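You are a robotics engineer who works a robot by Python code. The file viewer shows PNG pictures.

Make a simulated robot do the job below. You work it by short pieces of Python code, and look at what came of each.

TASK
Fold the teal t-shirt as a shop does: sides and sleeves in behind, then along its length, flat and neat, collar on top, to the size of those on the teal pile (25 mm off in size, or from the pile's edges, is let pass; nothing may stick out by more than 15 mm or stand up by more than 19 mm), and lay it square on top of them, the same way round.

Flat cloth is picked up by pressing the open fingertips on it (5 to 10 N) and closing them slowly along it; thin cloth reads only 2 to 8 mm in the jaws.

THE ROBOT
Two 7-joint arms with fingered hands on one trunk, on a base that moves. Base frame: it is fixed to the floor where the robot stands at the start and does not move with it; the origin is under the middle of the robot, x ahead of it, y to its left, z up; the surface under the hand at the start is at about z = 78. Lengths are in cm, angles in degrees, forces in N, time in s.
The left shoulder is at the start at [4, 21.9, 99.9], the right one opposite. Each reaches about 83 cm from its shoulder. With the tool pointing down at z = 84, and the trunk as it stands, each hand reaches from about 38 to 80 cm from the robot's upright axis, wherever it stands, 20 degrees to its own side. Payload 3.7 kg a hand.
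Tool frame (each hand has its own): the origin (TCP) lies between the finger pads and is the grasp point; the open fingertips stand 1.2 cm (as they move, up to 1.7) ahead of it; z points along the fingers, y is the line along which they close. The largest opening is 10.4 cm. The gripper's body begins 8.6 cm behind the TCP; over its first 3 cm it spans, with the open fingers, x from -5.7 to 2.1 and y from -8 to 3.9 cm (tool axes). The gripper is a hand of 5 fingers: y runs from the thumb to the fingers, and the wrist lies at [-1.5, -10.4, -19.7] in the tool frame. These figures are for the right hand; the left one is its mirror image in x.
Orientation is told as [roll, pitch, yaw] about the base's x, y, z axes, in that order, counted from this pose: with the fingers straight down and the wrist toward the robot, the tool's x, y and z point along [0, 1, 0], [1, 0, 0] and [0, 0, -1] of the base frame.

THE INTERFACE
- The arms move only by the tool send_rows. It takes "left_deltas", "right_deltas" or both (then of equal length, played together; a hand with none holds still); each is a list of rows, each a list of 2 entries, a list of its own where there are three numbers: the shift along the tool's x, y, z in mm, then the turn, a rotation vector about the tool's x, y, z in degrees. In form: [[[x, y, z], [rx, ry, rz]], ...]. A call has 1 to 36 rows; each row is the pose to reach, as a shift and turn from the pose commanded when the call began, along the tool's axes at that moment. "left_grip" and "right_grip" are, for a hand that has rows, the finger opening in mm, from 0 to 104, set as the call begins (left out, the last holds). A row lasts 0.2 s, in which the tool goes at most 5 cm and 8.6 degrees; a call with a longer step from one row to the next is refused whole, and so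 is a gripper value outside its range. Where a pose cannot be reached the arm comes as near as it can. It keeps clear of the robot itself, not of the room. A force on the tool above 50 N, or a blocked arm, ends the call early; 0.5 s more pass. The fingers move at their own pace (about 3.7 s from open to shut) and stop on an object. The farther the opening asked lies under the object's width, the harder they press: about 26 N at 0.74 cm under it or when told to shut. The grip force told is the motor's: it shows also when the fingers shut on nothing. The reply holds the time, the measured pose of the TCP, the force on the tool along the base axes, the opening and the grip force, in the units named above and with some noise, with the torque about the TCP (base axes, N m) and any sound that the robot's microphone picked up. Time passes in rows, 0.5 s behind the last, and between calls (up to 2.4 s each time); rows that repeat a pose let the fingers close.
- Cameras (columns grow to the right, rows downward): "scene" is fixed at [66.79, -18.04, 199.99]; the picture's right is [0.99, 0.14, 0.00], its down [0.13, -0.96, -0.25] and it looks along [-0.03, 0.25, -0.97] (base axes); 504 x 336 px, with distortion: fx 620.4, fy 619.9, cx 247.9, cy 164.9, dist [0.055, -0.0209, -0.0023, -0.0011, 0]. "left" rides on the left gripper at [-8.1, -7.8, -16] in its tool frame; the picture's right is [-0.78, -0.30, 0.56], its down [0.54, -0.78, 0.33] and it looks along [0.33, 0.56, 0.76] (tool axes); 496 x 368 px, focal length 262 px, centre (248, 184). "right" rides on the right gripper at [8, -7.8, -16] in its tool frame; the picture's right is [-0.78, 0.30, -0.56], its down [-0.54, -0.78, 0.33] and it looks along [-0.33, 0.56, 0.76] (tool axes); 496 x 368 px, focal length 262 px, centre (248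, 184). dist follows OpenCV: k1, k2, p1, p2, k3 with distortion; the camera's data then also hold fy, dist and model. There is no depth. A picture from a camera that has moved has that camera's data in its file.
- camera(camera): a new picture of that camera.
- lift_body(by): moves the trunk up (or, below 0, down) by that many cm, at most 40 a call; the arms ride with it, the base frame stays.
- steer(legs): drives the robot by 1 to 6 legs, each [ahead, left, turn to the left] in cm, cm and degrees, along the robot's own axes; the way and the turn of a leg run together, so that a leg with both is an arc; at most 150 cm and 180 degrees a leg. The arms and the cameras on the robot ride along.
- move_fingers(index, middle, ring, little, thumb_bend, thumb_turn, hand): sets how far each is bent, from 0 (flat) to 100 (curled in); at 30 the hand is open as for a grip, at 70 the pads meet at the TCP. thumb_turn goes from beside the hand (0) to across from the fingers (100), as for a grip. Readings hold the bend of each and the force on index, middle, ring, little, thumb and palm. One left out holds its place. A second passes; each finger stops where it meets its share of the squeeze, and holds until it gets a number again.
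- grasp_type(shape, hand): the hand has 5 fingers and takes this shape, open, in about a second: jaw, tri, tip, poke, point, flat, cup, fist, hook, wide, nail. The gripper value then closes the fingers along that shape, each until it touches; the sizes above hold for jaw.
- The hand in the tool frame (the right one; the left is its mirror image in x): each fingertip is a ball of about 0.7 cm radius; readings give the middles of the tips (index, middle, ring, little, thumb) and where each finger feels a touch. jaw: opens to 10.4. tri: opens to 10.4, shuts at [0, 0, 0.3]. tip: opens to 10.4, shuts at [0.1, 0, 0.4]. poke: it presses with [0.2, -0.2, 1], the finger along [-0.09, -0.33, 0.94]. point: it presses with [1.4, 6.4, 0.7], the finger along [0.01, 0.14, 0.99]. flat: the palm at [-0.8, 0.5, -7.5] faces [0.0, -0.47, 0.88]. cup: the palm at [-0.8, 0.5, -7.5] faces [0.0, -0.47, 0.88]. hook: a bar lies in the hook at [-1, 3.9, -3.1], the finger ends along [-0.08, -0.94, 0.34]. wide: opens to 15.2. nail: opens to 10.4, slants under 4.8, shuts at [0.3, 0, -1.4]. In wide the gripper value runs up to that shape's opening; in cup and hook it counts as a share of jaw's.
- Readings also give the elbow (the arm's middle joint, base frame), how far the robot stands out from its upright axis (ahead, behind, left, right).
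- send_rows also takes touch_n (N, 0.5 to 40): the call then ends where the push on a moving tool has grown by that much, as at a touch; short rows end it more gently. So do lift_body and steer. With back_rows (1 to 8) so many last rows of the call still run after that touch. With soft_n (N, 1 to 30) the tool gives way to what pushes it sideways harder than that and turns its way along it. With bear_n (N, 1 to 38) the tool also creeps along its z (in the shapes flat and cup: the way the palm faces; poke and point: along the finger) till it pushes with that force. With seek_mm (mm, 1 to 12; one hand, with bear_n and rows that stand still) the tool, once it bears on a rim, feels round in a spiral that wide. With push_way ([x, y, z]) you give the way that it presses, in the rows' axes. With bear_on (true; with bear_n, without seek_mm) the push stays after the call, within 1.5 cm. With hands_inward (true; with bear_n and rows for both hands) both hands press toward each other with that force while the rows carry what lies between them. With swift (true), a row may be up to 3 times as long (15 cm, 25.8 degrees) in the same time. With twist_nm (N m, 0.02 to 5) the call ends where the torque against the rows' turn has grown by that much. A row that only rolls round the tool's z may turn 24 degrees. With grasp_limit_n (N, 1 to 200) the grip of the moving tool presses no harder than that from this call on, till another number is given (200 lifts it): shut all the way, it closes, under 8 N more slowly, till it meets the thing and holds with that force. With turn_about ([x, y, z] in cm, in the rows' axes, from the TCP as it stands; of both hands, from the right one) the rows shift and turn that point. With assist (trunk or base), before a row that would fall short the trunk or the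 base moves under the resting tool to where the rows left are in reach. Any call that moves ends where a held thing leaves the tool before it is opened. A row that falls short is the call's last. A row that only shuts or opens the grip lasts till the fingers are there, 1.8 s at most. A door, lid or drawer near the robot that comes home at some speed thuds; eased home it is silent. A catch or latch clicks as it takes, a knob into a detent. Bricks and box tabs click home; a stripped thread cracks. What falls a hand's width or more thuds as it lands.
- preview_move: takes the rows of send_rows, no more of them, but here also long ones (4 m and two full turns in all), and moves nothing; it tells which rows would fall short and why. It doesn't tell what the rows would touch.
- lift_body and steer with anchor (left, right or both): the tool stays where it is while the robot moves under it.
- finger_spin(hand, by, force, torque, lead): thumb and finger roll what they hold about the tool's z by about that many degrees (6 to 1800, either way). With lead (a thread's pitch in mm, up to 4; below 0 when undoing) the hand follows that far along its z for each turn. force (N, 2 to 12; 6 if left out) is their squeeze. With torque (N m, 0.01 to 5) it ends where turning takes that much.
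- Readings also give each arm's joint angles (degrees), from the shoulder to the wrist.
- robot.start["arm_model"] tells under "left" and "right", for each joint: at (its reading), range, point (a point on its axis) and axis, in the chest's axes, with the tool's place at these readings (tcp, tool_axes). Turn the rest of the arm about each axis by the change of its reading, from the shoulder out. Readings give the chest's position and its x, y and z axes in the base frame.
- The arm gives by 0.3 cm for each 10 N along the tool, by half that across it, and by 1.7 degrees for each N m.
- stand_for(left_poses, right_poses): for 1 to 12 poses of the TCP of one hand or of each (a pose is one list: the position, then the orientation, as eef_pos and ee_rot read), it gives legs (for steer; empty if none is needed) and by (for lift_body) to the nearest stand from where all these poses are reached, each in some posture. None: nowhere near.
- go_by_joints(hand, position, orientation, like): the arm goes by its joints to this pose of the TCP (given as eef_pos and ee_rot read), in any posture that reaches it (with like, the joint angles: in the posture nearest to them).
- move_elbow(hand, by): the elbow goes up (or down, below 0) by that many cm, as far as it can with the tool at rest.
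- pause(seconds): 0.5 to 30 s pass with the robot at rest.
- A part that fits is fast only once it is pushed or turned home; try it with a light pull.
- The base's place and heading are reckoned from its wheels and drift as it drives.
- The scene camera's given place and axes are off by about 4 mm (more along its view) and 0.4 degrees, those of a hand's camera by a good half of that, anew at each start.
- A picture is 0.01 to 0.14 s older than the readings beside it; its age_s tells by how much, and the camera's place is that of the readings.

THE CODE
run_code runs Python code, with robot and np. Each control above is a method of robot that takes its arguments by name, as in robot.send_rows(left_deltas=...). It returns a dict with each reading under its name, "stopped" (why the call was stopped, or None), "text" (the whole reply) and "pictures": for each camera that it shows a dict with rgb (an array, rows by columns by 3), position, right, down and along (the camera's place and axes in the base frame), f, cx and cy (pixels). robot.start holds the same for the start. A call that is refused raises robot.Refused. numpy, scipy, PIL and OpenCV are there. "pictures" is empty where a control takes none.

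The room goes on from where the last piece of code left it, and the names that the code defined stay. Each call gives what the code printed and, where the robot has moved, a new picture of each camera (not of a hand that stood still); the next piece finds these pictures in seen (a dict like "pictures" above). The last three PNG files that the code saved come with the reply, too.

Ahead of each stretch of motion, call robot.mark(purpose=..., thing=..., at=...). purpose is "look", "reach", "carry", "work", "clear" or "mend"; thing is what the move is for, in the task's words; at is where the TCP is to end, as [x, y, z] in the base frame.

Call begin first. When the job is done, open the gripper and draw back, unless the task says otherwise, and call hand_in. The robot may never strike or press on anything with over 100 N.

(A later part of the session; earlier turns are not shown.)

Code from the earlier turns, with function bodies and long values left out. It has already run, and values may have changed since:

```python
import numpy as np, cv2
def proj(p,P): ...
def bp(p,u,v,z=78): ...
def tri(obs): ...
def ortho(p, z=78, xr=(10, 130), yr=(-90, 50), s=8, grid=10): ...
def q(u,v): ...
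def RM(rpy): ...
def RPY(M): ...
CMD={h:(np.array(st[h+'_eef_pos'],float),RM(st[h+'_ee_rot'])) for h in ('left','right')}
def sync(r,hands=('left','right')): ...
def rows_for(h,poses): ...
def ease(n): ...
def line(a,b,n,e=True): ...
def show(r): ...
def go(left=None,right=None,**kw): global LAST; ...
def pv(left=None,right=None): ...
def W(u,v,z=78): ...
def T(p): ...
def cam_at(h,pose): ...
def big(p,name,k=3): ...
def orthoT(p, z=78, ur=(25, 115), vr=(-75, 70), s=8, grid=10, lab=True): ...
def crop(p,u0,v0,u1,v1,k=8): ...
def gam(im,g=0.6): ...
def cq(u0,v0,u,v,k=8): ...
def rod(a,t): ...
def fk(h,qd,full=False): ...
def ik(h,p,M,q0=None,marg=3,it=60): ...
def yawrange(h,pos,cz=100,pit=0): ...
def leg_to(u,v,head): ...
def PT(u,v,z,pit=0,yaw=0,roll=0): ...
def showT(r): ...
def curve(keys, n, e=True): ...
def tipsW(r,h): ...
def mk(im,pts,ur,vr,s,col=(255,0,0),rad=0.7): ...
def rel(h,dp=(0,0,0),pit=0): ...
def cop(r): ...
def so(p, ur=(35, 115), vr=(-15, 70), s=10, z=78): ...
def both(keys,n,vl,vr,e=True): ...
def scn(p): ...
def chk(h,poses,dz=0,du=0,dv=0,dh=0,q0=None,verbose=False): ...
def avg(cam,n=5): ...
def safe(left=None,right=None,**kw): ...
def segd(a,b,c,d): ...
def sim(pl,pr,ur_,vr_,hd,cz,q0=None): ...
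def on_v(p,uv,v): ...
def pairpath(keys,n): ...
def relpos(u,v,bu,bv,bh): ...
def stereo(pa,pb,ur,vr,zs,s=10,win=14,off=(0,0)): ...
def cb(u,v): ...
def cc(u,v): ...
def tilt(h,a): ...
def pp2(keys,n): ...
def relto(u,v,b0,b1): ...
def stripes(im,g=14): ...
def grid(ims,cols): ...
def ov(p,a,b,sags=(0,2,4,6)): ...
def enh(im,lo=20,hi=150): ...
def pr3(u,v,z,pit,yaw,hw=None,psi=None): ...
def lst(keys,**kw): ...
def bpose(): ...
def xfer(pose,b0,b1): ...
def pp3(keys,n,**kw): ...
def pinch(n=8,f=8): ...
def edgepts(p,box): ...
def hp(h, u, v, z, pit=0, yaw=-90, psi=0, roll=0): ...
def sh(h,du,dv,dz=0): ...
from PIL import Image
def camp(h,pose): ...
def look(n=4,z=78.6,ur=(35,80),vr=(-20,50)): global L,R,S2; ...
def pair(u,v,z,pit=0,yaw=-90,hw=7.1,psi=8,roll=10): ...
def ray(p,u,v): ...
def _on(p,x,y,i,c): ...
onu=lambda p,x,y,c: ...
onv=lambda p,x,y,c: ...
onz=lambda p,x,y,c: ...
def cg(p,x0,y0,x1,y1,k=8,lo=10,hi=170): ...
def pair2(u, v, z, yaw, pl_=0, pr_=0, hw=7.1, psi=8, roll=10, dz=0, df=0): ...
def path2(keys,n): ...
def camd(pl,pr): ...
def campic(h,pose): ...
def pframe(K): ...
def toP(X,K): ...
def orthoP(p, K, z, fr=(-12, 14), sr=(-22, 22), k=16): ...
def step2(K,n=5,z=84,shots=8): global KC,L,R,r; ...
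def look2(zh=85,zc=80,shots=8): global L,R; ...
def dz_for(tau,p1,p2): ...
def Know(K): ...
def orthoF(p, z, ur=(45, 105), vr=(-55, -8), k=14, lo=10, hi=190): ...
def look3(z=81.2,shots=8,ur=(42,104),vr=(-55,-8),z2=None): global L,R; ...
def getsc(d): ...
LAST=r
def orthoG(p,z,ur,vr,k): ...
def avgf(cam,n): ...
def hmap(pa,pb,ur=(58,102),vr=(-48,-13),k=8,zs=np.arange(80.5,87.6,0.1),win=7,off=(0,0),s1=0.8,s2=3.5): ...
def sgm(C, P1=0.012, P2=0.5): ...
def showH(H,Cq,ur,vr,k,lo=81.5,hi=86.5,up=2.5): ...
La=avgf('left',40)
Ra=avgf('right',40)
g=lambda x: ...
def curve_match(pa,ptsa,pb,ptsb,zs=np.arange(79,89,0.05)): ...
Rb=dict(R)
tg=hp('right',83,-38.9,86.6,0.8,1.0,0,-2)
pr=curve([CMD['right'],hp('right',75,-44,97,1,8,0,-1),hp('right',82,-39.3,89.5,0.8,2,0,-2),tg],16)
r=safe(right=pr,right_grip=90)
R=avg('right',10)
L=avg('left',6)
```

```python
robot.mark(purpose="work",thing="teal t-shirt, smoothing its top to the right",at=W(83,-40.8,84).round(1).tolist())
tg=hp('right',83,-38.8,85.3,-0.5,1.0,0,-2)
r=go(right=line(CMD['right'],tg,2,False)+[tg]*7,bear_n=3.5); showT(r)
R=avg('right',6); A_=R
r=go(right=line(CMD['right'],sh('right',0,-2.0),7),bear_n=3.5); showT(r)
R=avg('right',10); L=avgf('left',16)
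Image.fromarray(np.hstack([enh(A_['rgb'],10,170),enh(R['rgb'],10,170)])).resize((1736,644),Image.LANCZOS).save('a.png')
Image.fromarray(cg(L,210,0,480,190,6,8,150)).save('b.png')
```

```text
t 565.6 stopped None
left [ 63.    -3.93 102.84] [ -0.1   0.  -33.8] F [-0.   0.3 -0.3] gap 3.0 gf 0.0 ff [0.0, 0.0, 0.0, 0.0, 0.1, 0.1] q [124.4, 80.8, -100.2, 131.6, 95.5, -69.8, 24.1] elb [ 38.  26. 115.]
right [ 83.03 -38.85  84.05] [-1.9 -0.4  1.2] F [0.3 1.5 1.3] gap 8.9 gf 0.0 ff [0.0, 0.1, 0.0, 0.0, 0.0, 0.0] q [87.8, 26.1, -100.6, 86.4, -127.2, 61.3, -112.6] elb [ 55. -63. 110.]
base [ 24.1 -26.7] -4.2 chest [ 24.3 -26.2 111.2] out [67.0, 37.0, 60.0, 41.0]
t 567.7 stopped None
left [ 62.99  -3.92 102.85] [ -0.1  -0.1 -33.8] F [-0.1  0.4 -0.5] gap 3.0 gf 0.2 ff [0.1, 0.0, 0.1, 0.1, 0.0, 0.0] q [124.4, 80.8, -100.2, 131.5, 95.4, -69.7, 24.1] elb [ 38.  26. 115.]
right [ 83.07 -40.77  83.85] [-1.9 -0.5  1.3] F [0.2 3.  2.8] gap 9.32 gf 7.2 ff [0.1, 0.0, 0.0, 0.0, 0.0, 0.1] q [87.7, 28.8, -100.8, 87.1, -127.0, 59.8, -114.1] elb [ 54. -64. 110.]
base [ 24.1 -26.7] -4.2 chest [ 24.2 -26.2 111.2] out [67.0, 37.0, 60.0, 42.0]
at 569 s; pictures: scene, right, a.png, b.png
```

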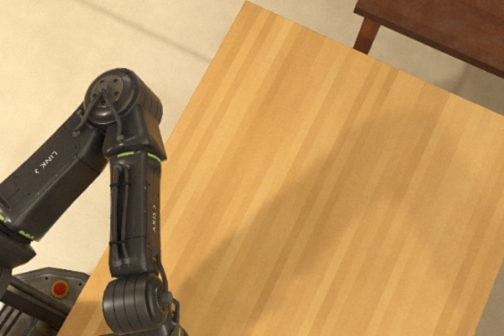

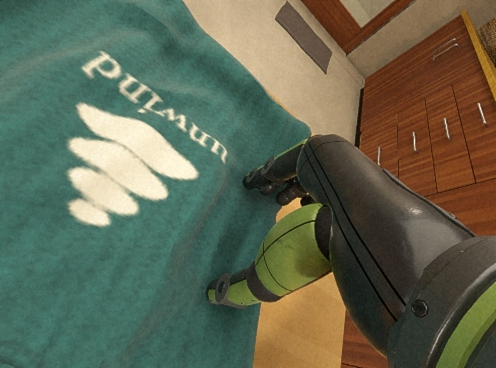

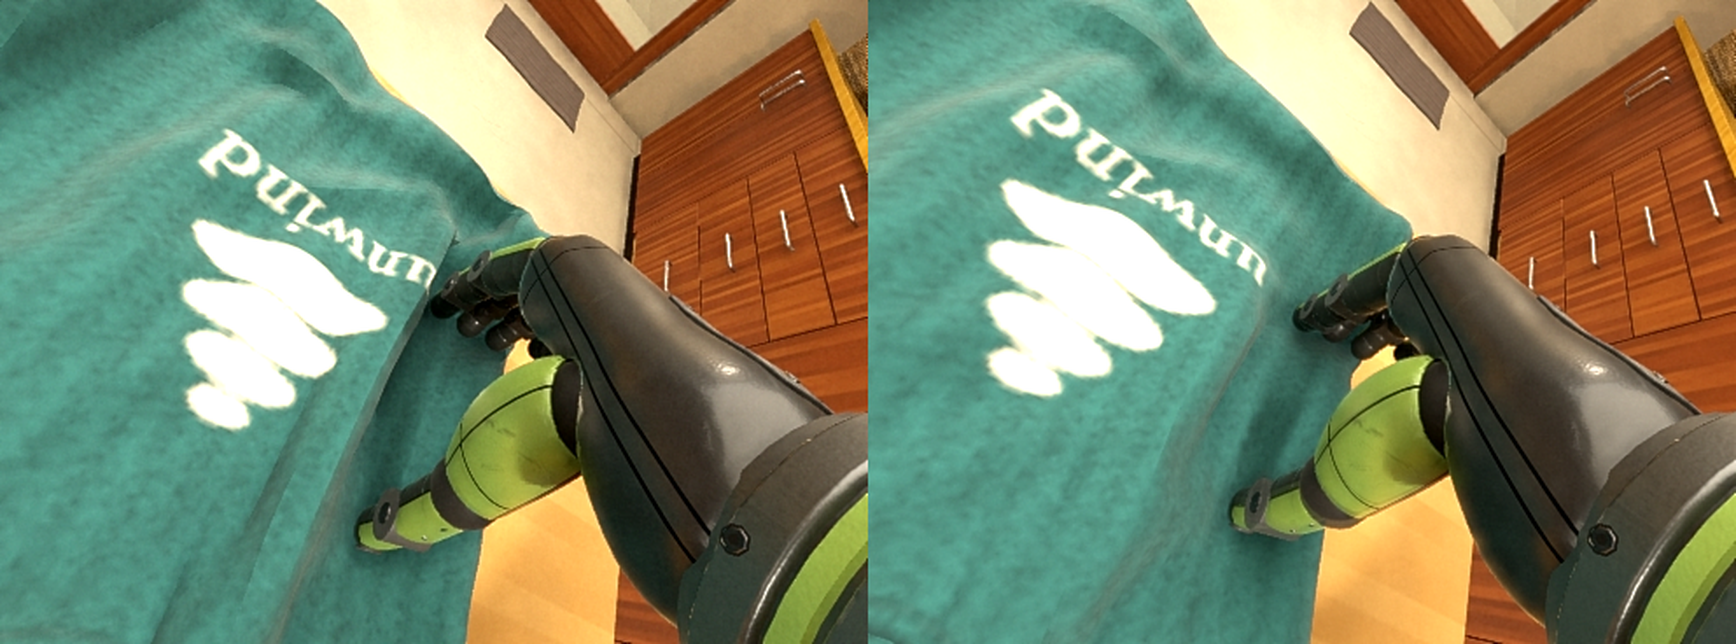

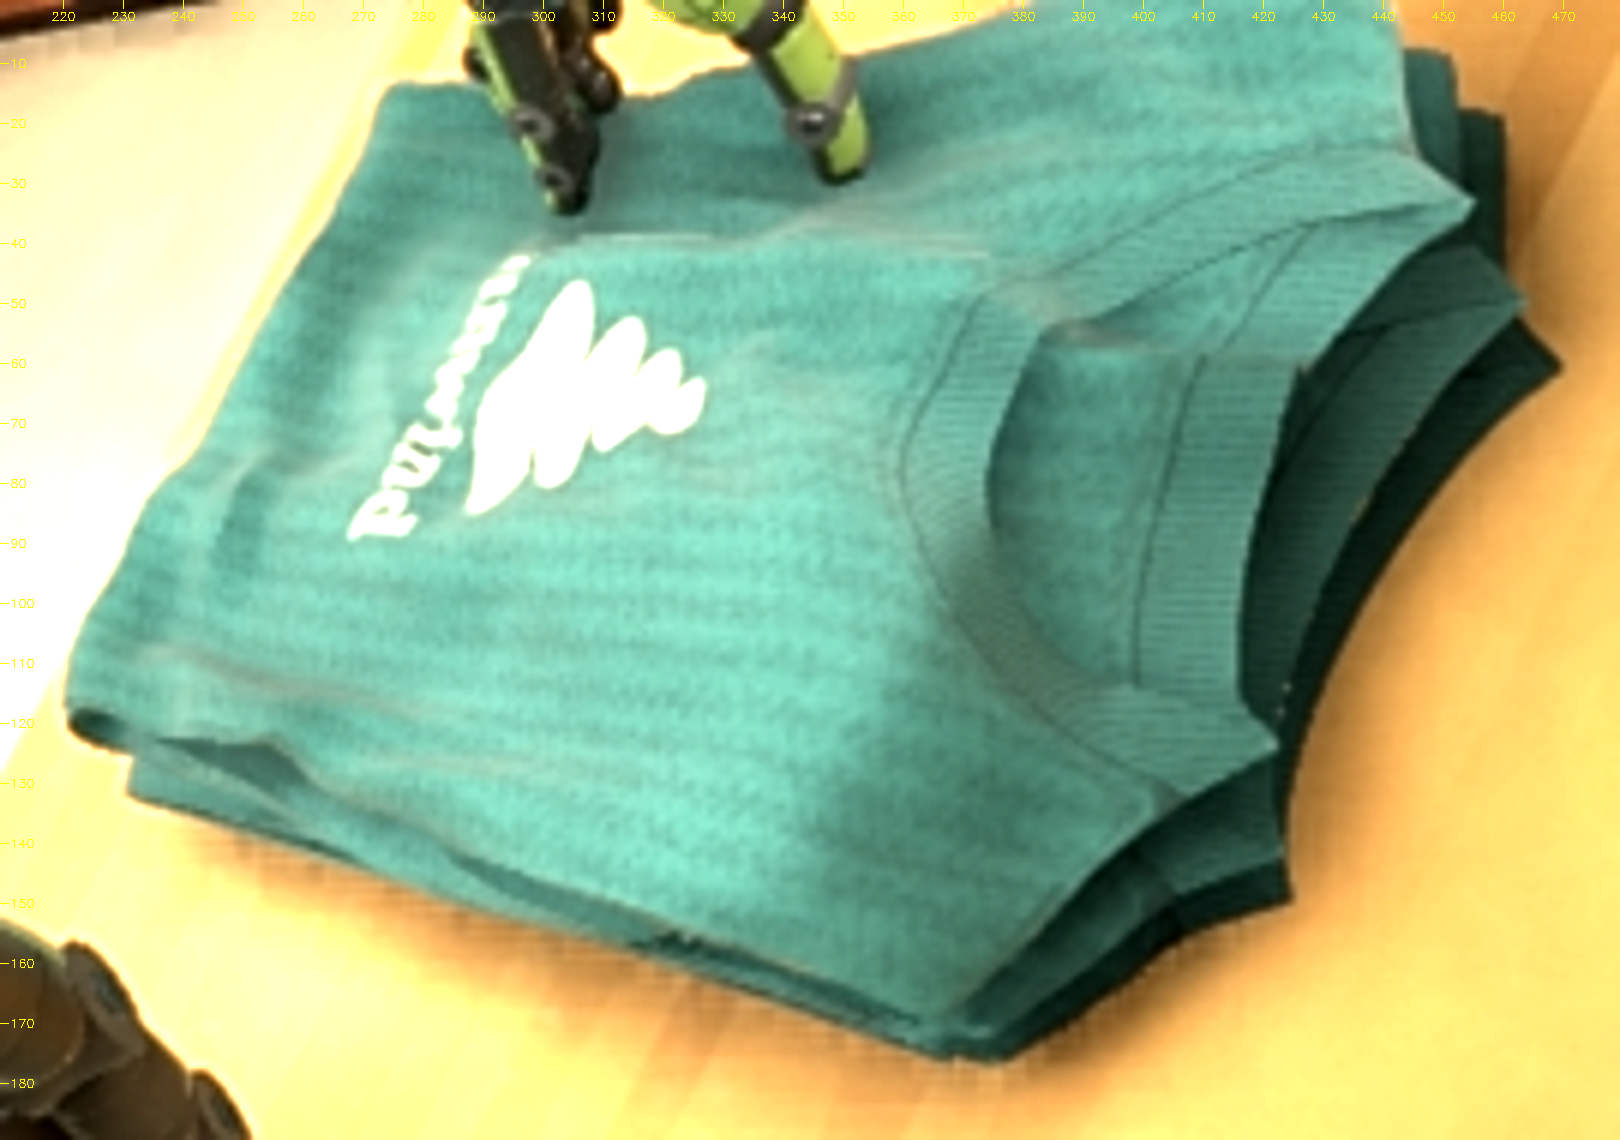

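```python
robot.mark(purpose="clear",thing="teal t-shirt",at=W(63,-52,106).round(1).tolist())
fr=PT(62,-52.8,106,2,23)
pr=curve([CMD['right'],sh('right',0,0,2.0),sh('right',-0.5,-0.5,5.0),hp('right',74,-46,99,1,10,0,-1),fr],18)
r=safe(right=pr); showT(r)
La=avgf('left',24); Ra=avgf('right',24); L,R=La,Ra
Image.fromarray(cg(L,210,0,480,190,6,8,150)).save('a.png')
Image.fromarray(cg(R,10,10,280,225,6,8,150)).save('b.png')
Image.fromarray(np.hstack([orthoF(L,83.8,(54,104)),orthoF(R,83.8,(54,104))])).save('c.png')
```

```text
t 572.9 stopped None
left [ 62.9   -4.04 102.86] [ -0.1   0.  -33.8] F [-0.2  0.5 -0.3] gap 3.0 gf 0.0 ff [0.1, 0.1, 0.0, 0.0, 0.1, 0.1] q [124.3, 80.8, -100.3, 131.5, 95.4, -69.6, 24.0] elb [ 38.  26. 115.]
right [ 61.83 -52.9  105.86] [-0.2  1.6 22.9] F [0.7 1.1 0.1] gap 9.38 gf 0.1 ff [0.0, 0.0, 0.0, 0.0, 0.0, 0.0] q [112.6, 72.0, -83.8, 124.5, -84.8, 77.2, -151.6] elb [ 35. -79. 116.]
base [ 24.1 -26.7] -4.2 chest [ 24.1 -26.3 111.3] out [47.0, 37.0, 60.0, 58.0]
at 573 s; pictures: scene, right, a.png, b.png, c.png
```

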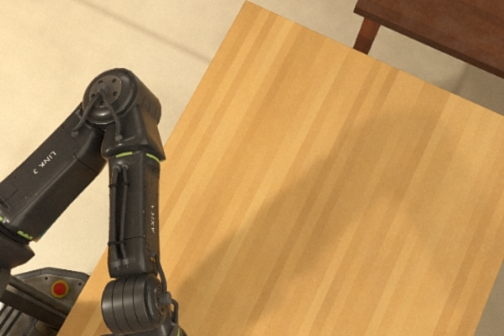

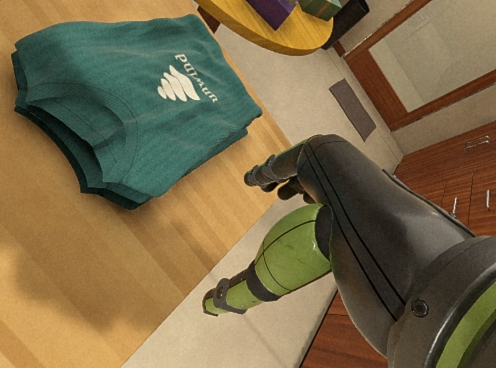

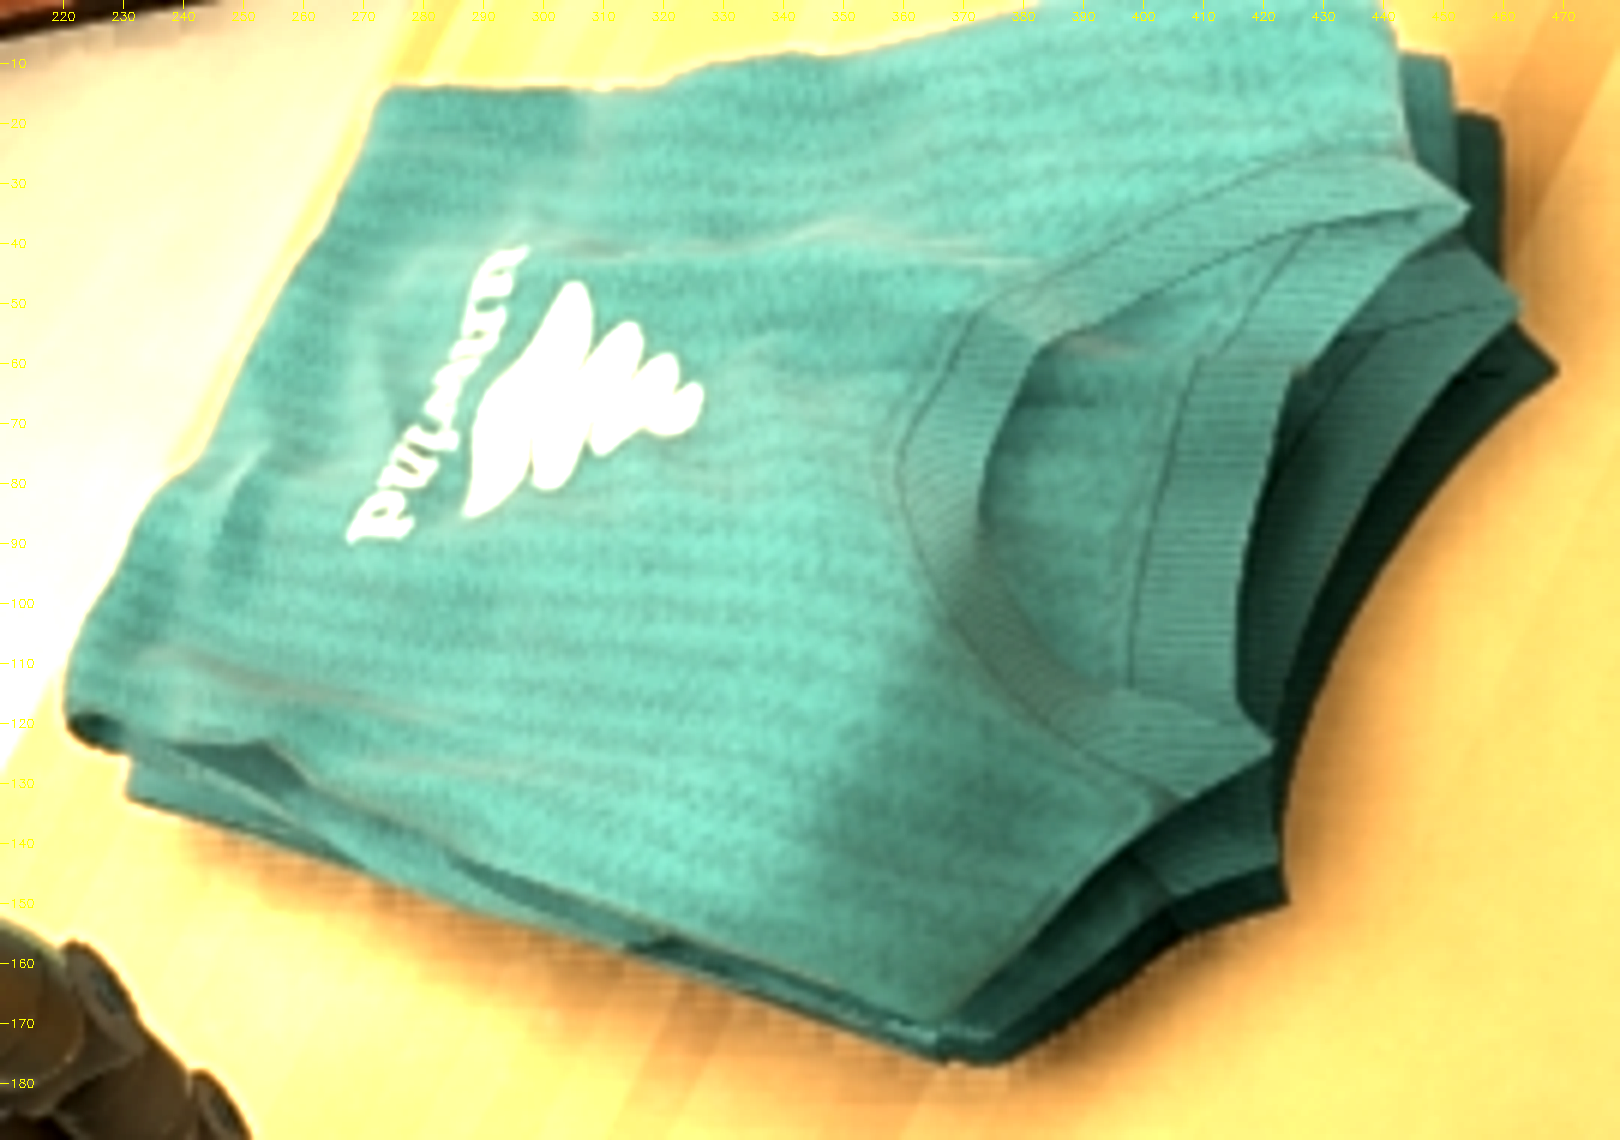

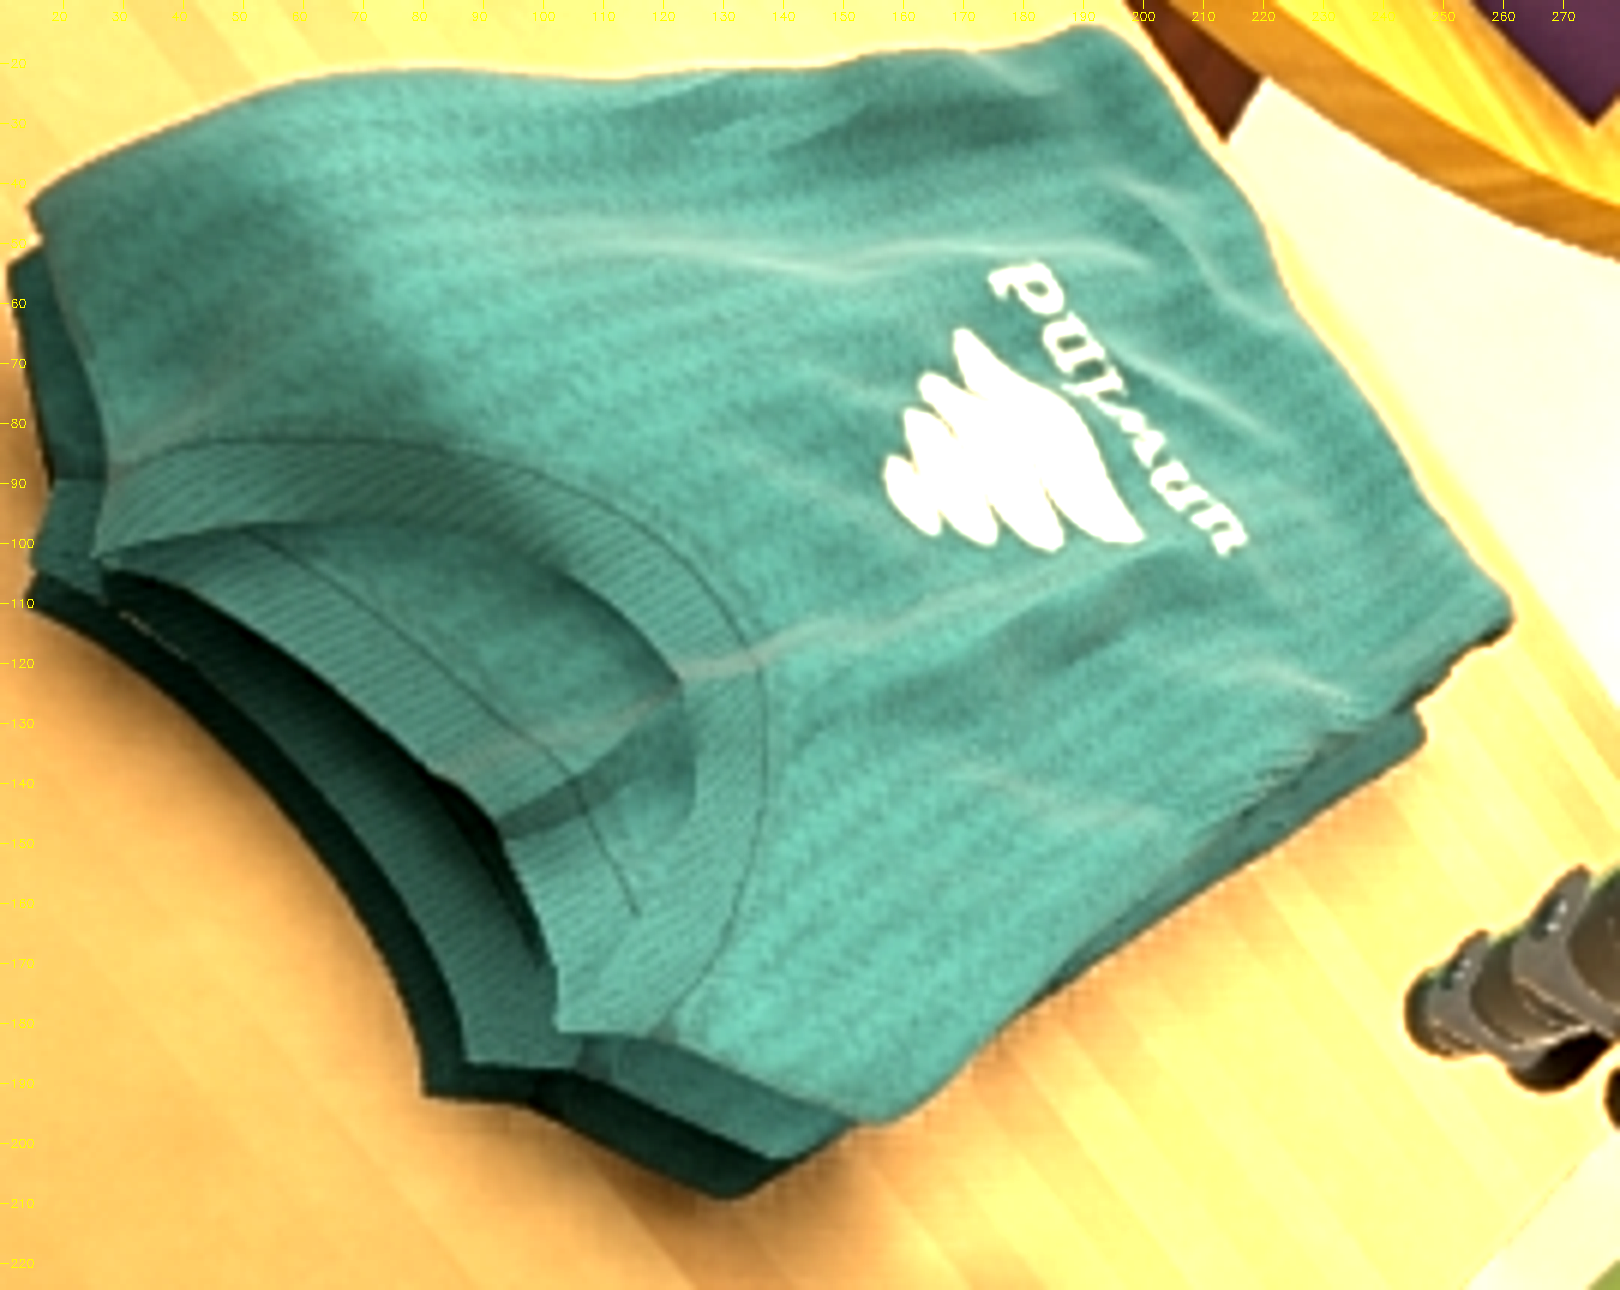

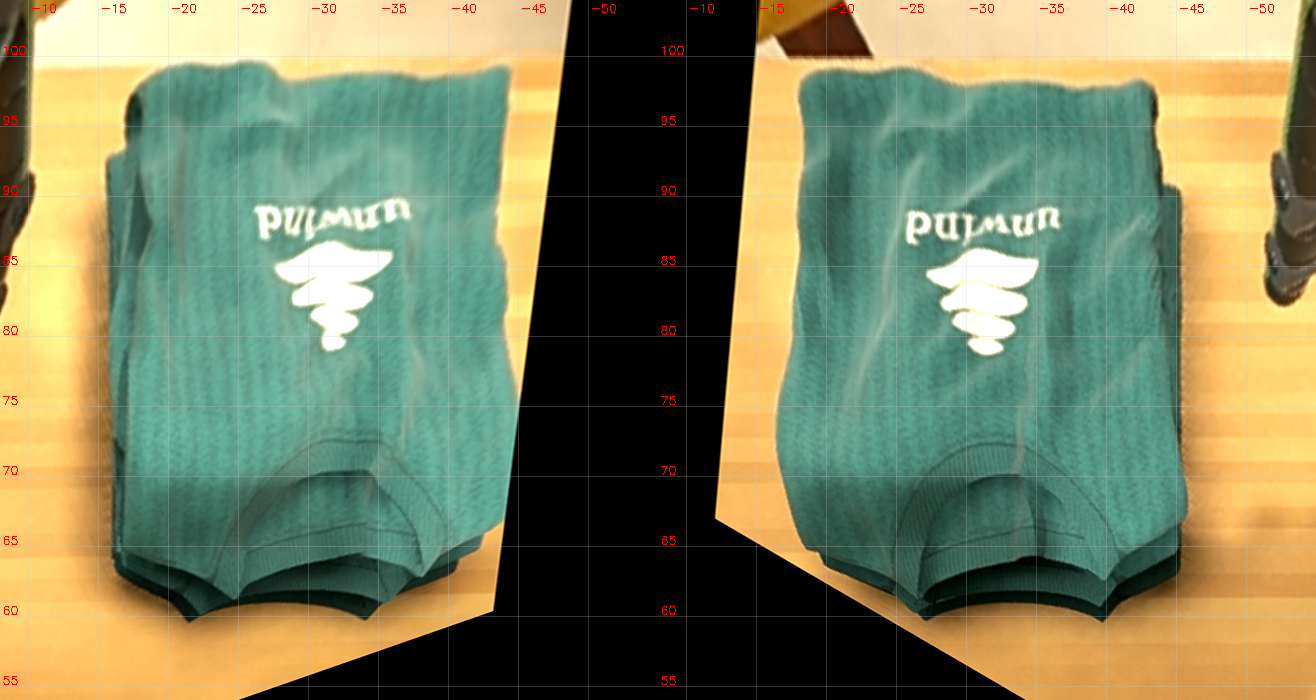

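```python
def teal(p):
    a=p['rgb'].astype(np.float32); return (a[...,1]-a[...,0])/(a.sum(2)+20)
def edge_scan(p,z,fixed,rng,axis,thr=0.0):
    # along u (axis 0) or v (axis 1): where teal turns to not-teal going from rng[0] to rng[1]
    t=np.linspace(rng[0],rng[1],300); X=np.array([W(x,fixed,z) if axis==0 else W(fixed,x,z) for x in t]); q=proj(p,X).astype(np.float32)
    if not np.isfinite(q).all() or q.min()<0 or q[:,0].max()>495 or q[:,1].max()>367: return None
    a=p['rgb'].astype(np.float32); g=cv2.remap(a[...,0],q[None,:,0],q[None,:,1],cv2.INTER_LINEAR)[0]
    lo,hi=np.median(g[:30]),np.median(g[-30:])
    if hi-lo<40: return None
    i=np.argmax(g>(lo+hi)/2); return round(float(t[i]),1)
for nm in ('L40','L41','L42','L43','R39','R40','R41','R42'):
    p=globals()[nm]; print(nm,T(p['position']).round(0),'far',[edge_scan(p,81.2,v,(93,100.5),0) for v in (-18.5,-21,-24,-27,-30,-33,-36,-39,-42)],'left',[edge_scan(p,81.2,u,(-20,-13.5),1) for u in (72,78,84,90,94)],'right',[edge_scan(p,81.2,u,(-41,-47),1) for u in (74,78,84,90,95)])
for nm in ('L38','R38'):
    p=globals()[nm]; print(nm,T(p['position']).round(0),'far',[edge_scan(p,81.2,v,(93,100.5),0) for v in (-18.5,-21,-24,-27,-30,-33,-36,-39,-42)],'left',[edge_scan(p,81.2,u,(-20,-13.5),1) for u in (66,72,78,84,90,94)])
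Rb=dict(Ra); Rb['position']=Ra['position']+W(0.25,0,0)
for z in (83,84,85):
    print(z,'mine L',[edge_scan(La,z,v,(94,102),0) for v in (-19.5,-21,-24,-27,-30,-33,-36,-39,-42)],'R',[edge_scan(Rb,z,v,(94,102),0) for v in (-19.5,-21,-24,-27,-30,-33,-36,-39,-42)])
```

```text
L40 [ 78. -32. 122.] far [96.1, 96.3, 96.5, None, None, None, None, None, None] left [None, None, -16.9, -16.5, -16.3] right [-44.6, -44.3, None, None, None]
L41 [ 83. -32. 121.] far [96.1, 96.4, 96.6, 96.8, 96.9, None, None, None, None] left [None, None, None, None, -16.3] right [None, None, None, None, None]
L42 [ 88. -32. 119.] far [96.2, 96.4, 96.6, 96.8, 97.0, 97.1, 97.1, 97.1, None] left [None, None, None, None, None] right [None, None, None, None, -43.6]
L43 [ 87. -31. 120.] far [96.2, 96.4, 96.6, 96.8, 96.9, 97.1, 97.1, 97.1, 96.8] left [None, None, None, None, None] right [None, None, None, None, None]
R39 [ 56. -31. 128.] far [96.6, 96.8, 96.9, 97.0, 97.1, 97.1, 97.2, 97.1, 97.0] left [None, None, None, None, None] right [None, None, None, -44.3, -43.7]
R40 [ 64. -30. 122.] far [None, 96.6, 96.8, 96.9, 96.9, 97.0, 97.0, 97.0, 96.9] left [None, None, None, None, None] right [None, None, None, -44.3, -43.7]
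R41 [ 76. -30. 121.] far [None, 96.4, 96.6, 96.7, 96.8, 96.9, 96.9, 96.8, 96.7] left [None, None, None, None, -20.0] right [None, None, None, None, -43.8]
R42 [ 80. -30. 118.] far [None, 96.5, 96.7, 96.8, 96.9, 96.9, 97.0, 96.9, 96.8] left [None, None, None, None, -15.5] right [-44.8, None, None, None, None]
L38 [ 61. -31. 133.] far [None, None, None, None, None, None, None, None, None] left [-17.2, -16.9, -16.8, -16.7, None, None]
R38 [ 45. -29. 132.] far [96.8, 96.9, 97.0, 97.0, 97.1, 97.2, 97.2, 97.2, 97.1] left [None, None, None, None, None, None]
83 mine L [100.0, 100.5, 100.4, 100.7, 99.3, 99.8, 99.9, 99.5, 99.8] R [None, None, 100.3, 99.9, 99.0, 99.4, 99.2, 99.0, 99.5]
84 mine L [98.8, 99.2, 99.1, 99.0, 98.1, 98.5, 98.5, 98.2, 98.5] R [None, None, 99.0, 98.9, 97.7, 98.1, 98.1, 97.8, 98.2]
85 mine L [97.6, 97.9, 97.9, 97.3, 96.9, 97.2, 97.1, 97.0, 97.5] R [97.1, None, 97.6, 97.9, 96.7, 96.9, 96.9, 96.5, 96.9]
at 573 s; pictures: none, as the robot has not moved
```

```python
for tgt in ((96,-13,94,0,40),(95,-14,93,0,45),(95,-16,93,0,35)):
    ps=PT(*tgt); c=campic('left',ps)
    def pj(c,P):
        d=P-c['position']; return (round(248+262*(d@c['right'])/(d@c['along'])),round(184+262*(d@c['down'])/(d@c['along'])))
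    pl=curve([CMD['left'],PT(82,-9,98,0,5),ps],18)
    print(tgt,T(c['position']).round(1),[pj(c,W(*q)) for q in ((99,-18,83.5),(99,-24,84),(98.5,-30,84),(96,-16,81),(86,-17,83))],robot.preview_move(left_deltas=rows_for('left',pl))['text'].split('\n')[0])
```

```text
(96, -13, 94, 0, 40) [ 95.2 -24.1 110. ] [(365, 233), (444, 247), (560, 276), (345, 262), (328, 378)] every row is in reach
(95, -14, 93, 0, 45) [ 95.1 -25.2 109. ] [(356, 222), (433, 241), (547, 278), (334, 250), (306, 360)] every row is in reach
(95, -16, 93, 0, 35) [ 93.2 -27.  109. ] [(329, 213), (397, 216), (493, 229), (315, 244), (303, 353)] every row is in reach
at 573 s; pictures: scene
```

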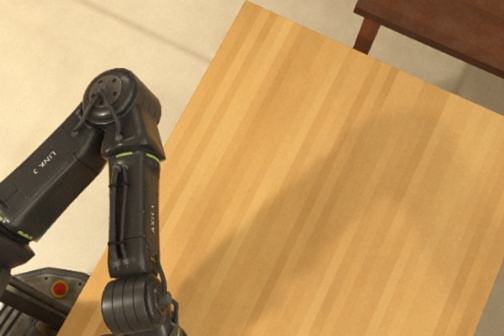

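```python
ps=PT(95,-15.5,93,0,33)
robot.mark(purpose="look",thing="teal t-shirt, overhang of the fold's left corner",at=ps[0].round(1).tolist())
r=safe(left=curve([CMD['left'],PT(82,-9,98,0,3),ps],18)); showT(r)
Lc=avgf('left',16)
Image.fromarray(cg(Lc,230,130,496,368,5,8,170)).save('a.png')
Image.fromarray(np.hstack([orthoF(Lc,z,(76,104),(-36,-10),24) for z in (81.2,83.5)])).save('b.png')
print(T(Lc['position']))
for z in (82.5,83.5,84.5): print(z,[edge_scan(Lc,z,v,(95,102),0) for v in (-18.5,-19.5,-21,-22.5,-24,-25.5,-27,-28.5,-30)])
```

```text
t 577.5 stopped None
left [ 94.99 -15.54  92.95] [ 0.  -0.1 33.1] F [ 0.3  0.5 -0.6] gap 3.0 gf 0.1 ff [0.0, 0.0, 0.0, 0.0, 0.0, 0.1] q [98.7, 10.6, -108.7, 47.4, 71.3, -73.8, 79.3] elb [ 61.  -3. 115.]
right [ 61.92 -53.03 105.84] [-0.1  1.7 22.9] F [0.7 1.  0.1] gap 9.38 gf 0.1 ff [0.0, 0.0, 0.0, 0.1, 0.0, 0.0] q [112.6, 72.0, -83.7, 124.6, -84.7, 77.3, -151.5] elb [ 35. -79. 116.]
base [ 24.1 -26.7] -4.2 chest [ 24.3 -26.4 111.4] out [75.0, 37.0, 33.0, 58.0]
[ 92.83288273 -26.58495596 108.9       ]
82.5 [97.9, 98.1, 98.3, 98.3, 98.5, 98.8, 98.8, 98.8, None]
83.5 [97.7, 97.9, 98.0, 98.1, 98.3, 98.6, 98.6, 98.5, None]
84.5 [97.4, 97.6, 97.8, 97.9, 98.0, 98.4, 98.4, 98.3, None]
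at 578 s; pictures: scene, left, a.png, b.png
```

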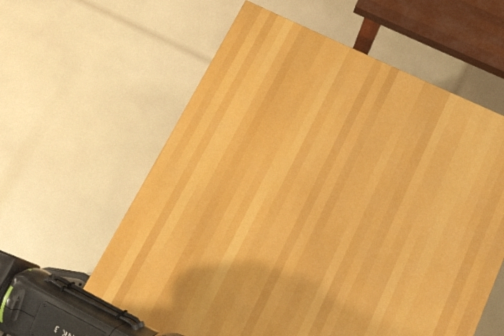

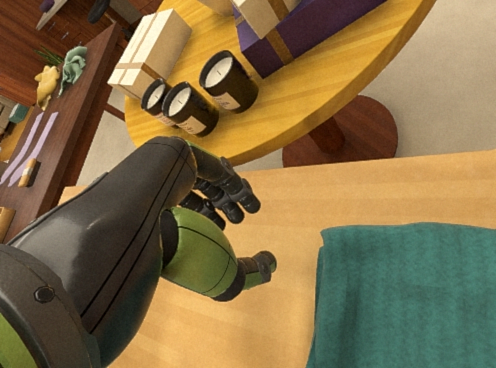

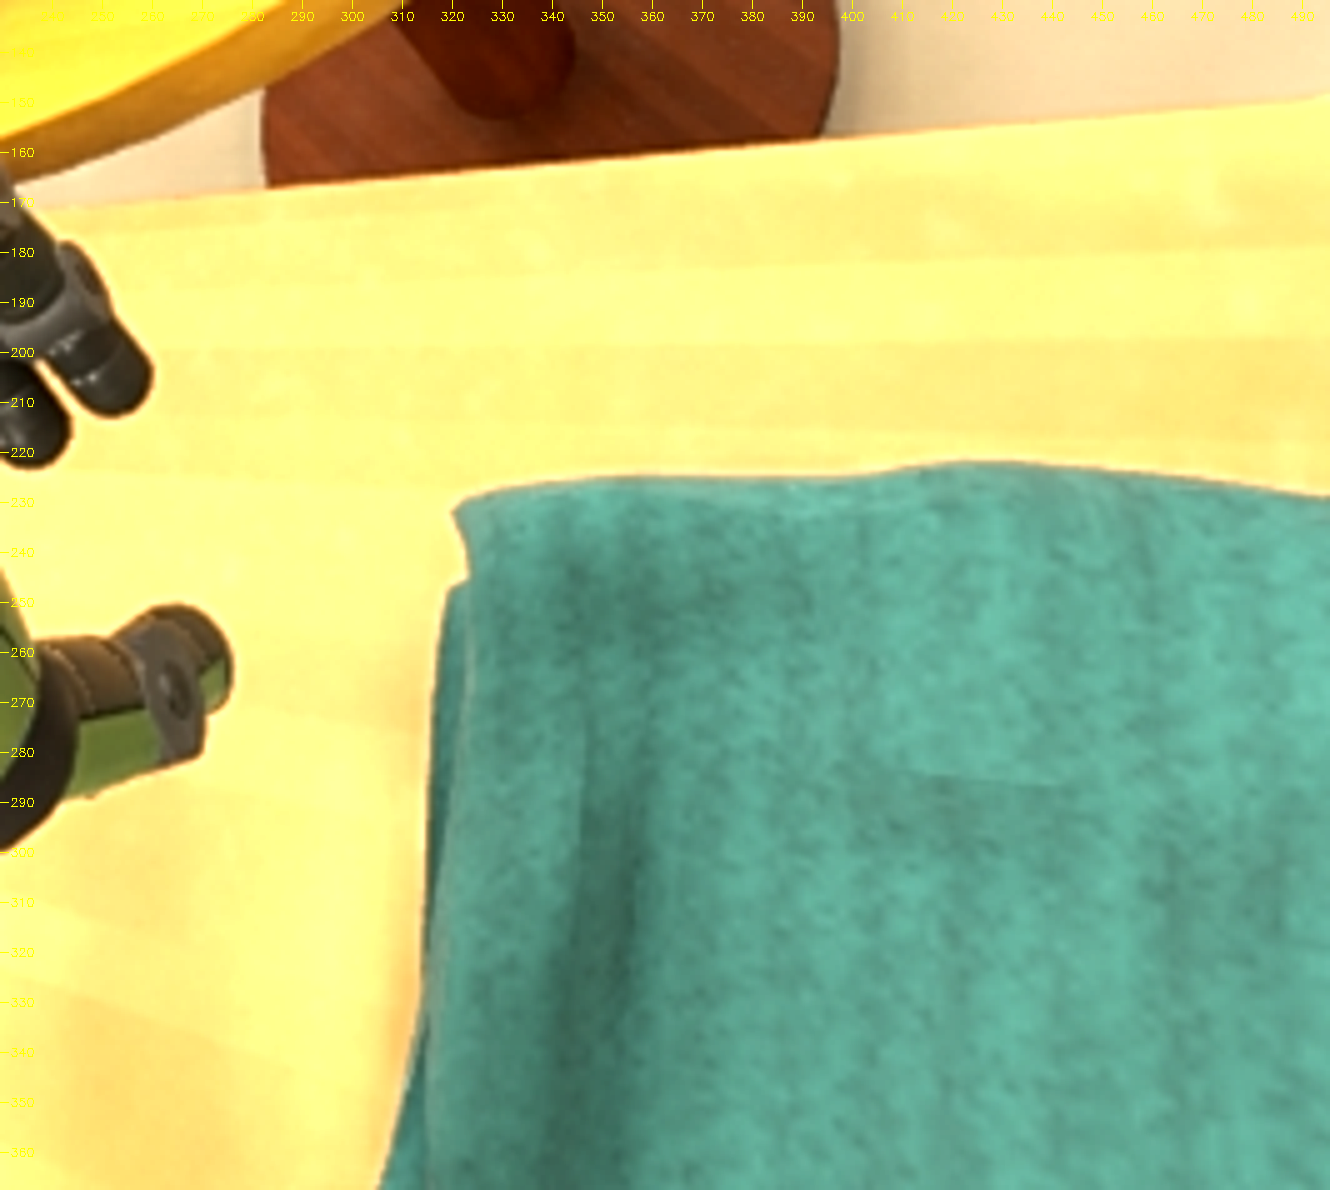

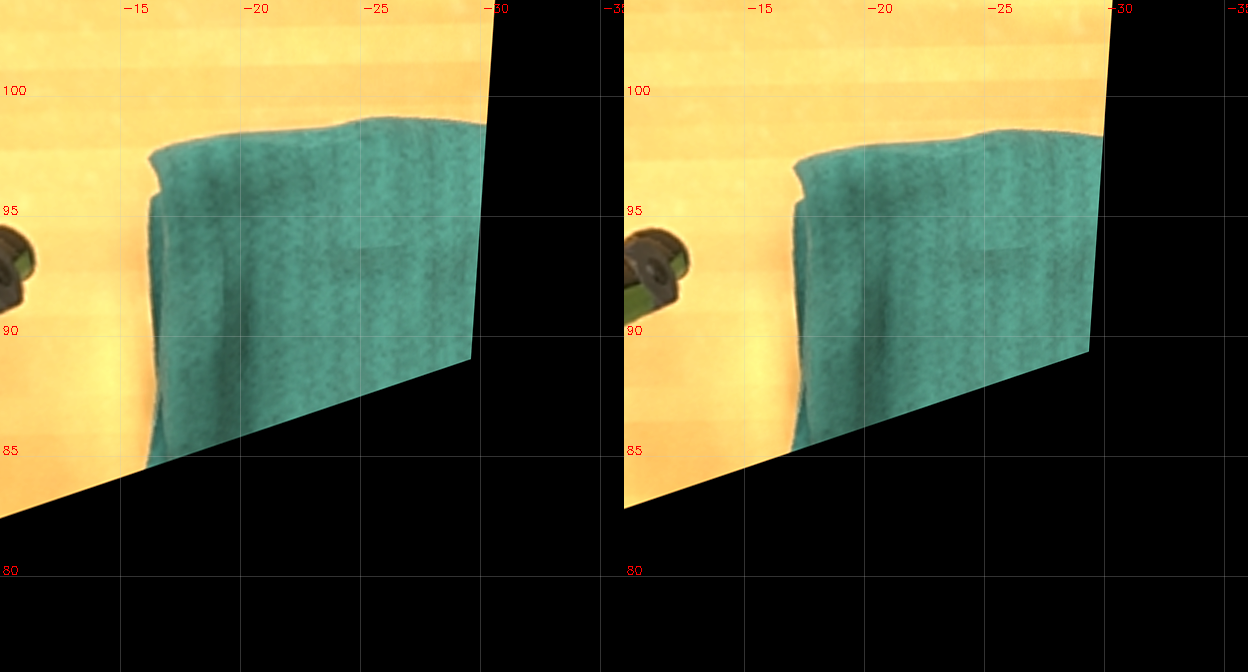

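```python
tl=hp('left',72.8,-21.7,86.4,-5.5,0,9,-2); tr=hp('right',73.4,-41.6,86.4,-5.0,0,9,-2)
pl=curve([CMD['left'],hp('left',80,-19,92,-3,8,0,-1),tl],18); pr=curve([CMD['right'],hp('right',70,-45,93,-3,0,14,-1),tr],18)
print(min(camd(pl,pr)))
robot.mark(purpose="reach",thing="teal t-shirt, both shoulders",at=W(73.4,-41.6,84).round(1).tolist())
r=safe(pl,pr,left_grip=100,right_grip=93); showT(r)
F0={h:(np.array(r[h+'_wrist_force']),np.array(r[h+'_ft_torque'])) for h in ('left','right')}
for h in ('left','right'): print([T(x).round(1).tolist() for x in tipsW(r,h)])
L=avgf('left',10); R=avgf('right',10)
Image.fromarray(np.hstack([enh(L['rgb'],10,170),enh(R['rgb'],10,170)])).resize((1736,644),Image.LANCZOS).save('a.png')
Image.fromarray(np.hstack([orthoF(L,83.5,(58,102)),orthoF(R,83.5,(58,102))])).save('b.png')
L46,R46=L,R
```

```text
5.5
t 581.7 stopped None
left [ 72.78 -21.63  86.32] [ 2.9 -5.5 -8.8] F [0.3 0.3 0. ] gap 9.6 gf 0.0 ff [0.0, 0.0, 0.0, 0.0, 0.0, 0.0] q [103.4, 30.2, -118.0, 118.8, 44.0, -69.0, 98.9] elb [ 59.   8. 117.]
right [ 73.34 -41.78  86.21] [-2.6 -4.8  9. ] F [0.6 0.8 0.2] gap 9.56 gf 0.1 ff [0.1, 0.0, 0.0, 0.0, 0.1, 0.2] q [87.2, 43.3, -98.9, 116.2, -137.6, 65.8, -108.3] elb [ 49. -71. 110.]
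base [ 24.1 -26.7] -4.2 chest [ 24.3 -26.3 111.3] out [58.0, 37.0, 43.0, 49.0]
[[78.3, -23.0, 86.6], [78.7, -21.4, 86.5], [78.8, -19.7, 86.9], [78.5, -18.3, 88.8], [67.0, -20.8, 85.5]]
[[78.2, -40.4, 86.0], [78.8, -42.1, 86.3], [79.0, -43.6, 86.8], [79.1, -45.1, 88.5], [67.9, -42.7, 85.4]]
at 582 s; pictures: scene, right, left, a.png, b.png
```

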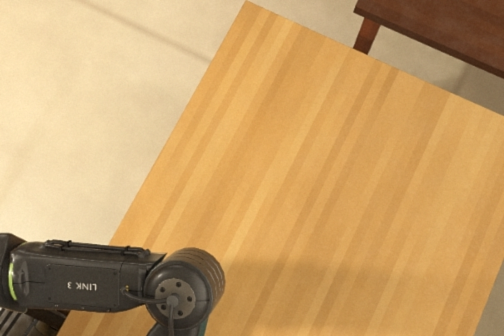

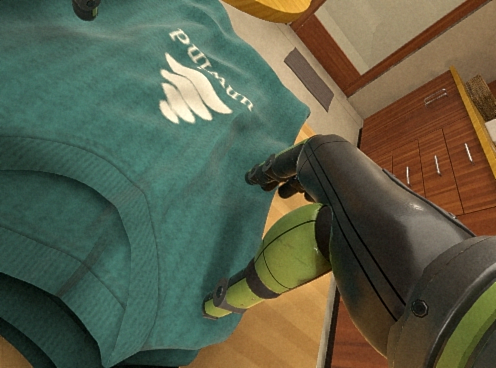

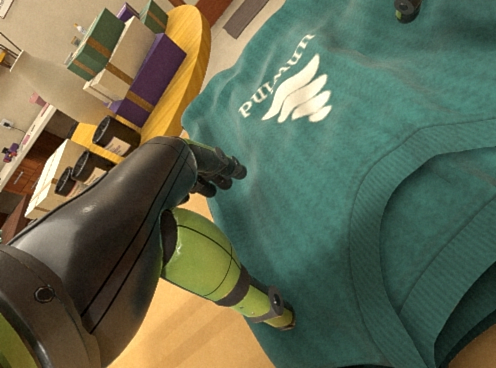

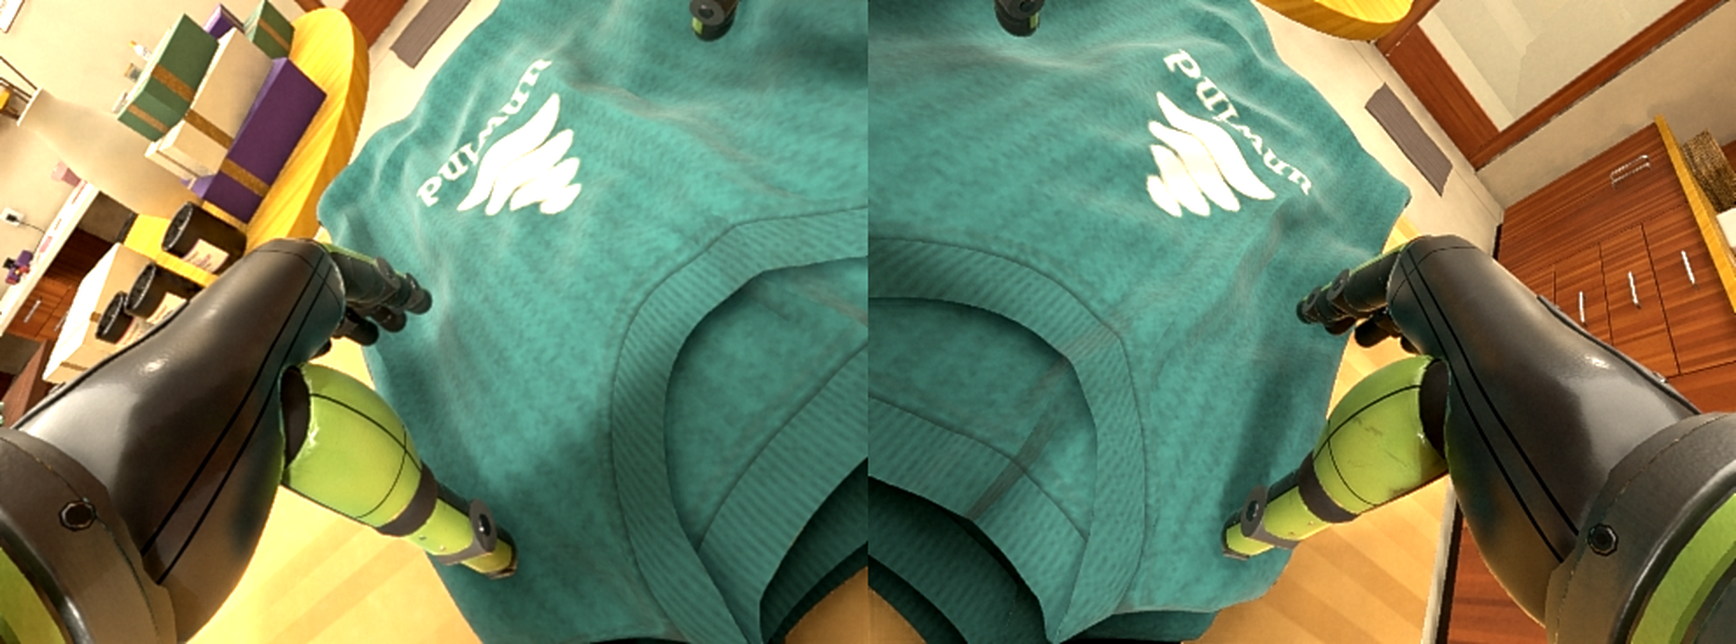

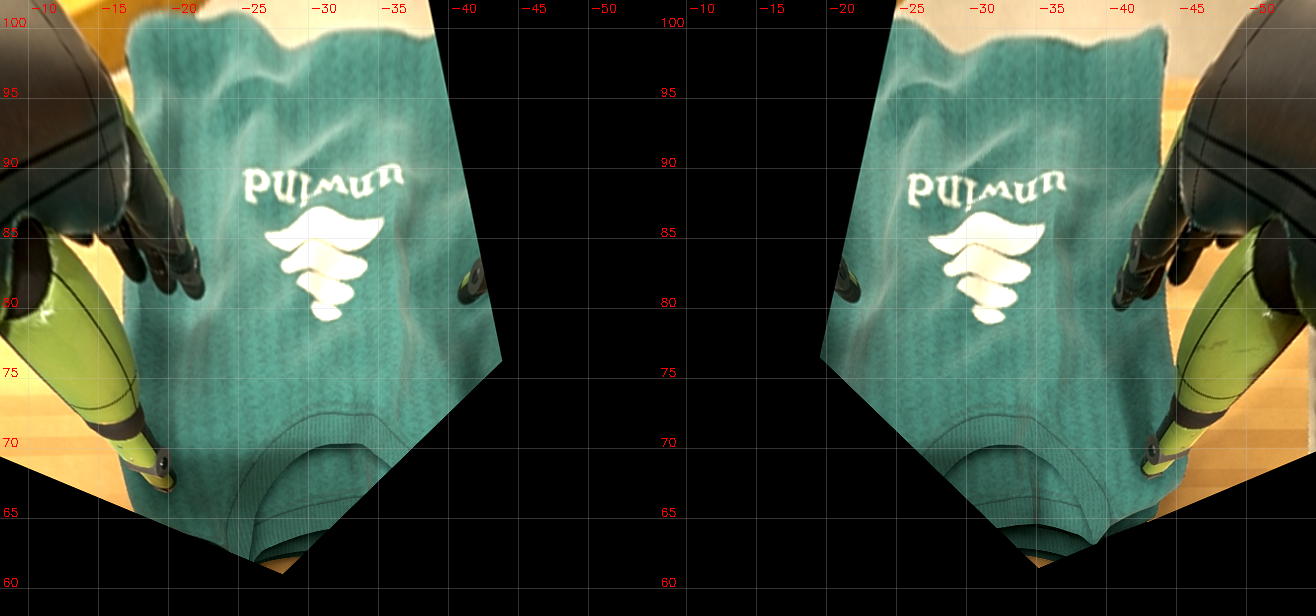

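```python
from PIL import Image
ps=avgf('scene',6); pl=avgf('left',4); pr=avgf('right',4)
Image.fromarray(np.hstack([pl['rgb'],pr['rgb']])).resize((1488,552),Image.LANCZOS).save('a.png')
Image.fromarray(ps['rgb']).resize((1260,840),Image.LANCZOS).save('b.png')
showT(LAST)
print(T(CMD['left'][0]),T(CMD['right'][0]))
```

```text
t 581.7 stopped None
left [ 72.78 -21.63  86.32] [ 2.9 -5.5 -8.8] F [0.3 0.3 0. ] gap 9.6 gf 0.0 ff [0.0, 0.0, 0.0, 0.0, 0.0, 0.0] q [103.4, 30.2, -118.0, 118.8, 44.0, -69.0, 98.9] elb [ 59.   8. 117.]
right [ 73.34 -41.78  86.21] [-2.6 -4.8  9. ] F [0.6 0.8 0.2] gap 9.56 gf 0.1 ff [0.1, 0.0, 0.0, 0.0, 0.1, 0.2] q [87.2, 43.3, -98.9, 116.2, -137.6, 65.8, -108.3] elb [ 49. -71. 110.]
base [ 24.1 -26.7] -4.2 chest [ 24.3 -26.3 111.3] out [58.0, 37.0, 43.0, 49.0]
[ 72.8 -21.7  86.4] [ 73.4 -41.6  86.4]
at 582 s; pictures: a.png, b.png
```

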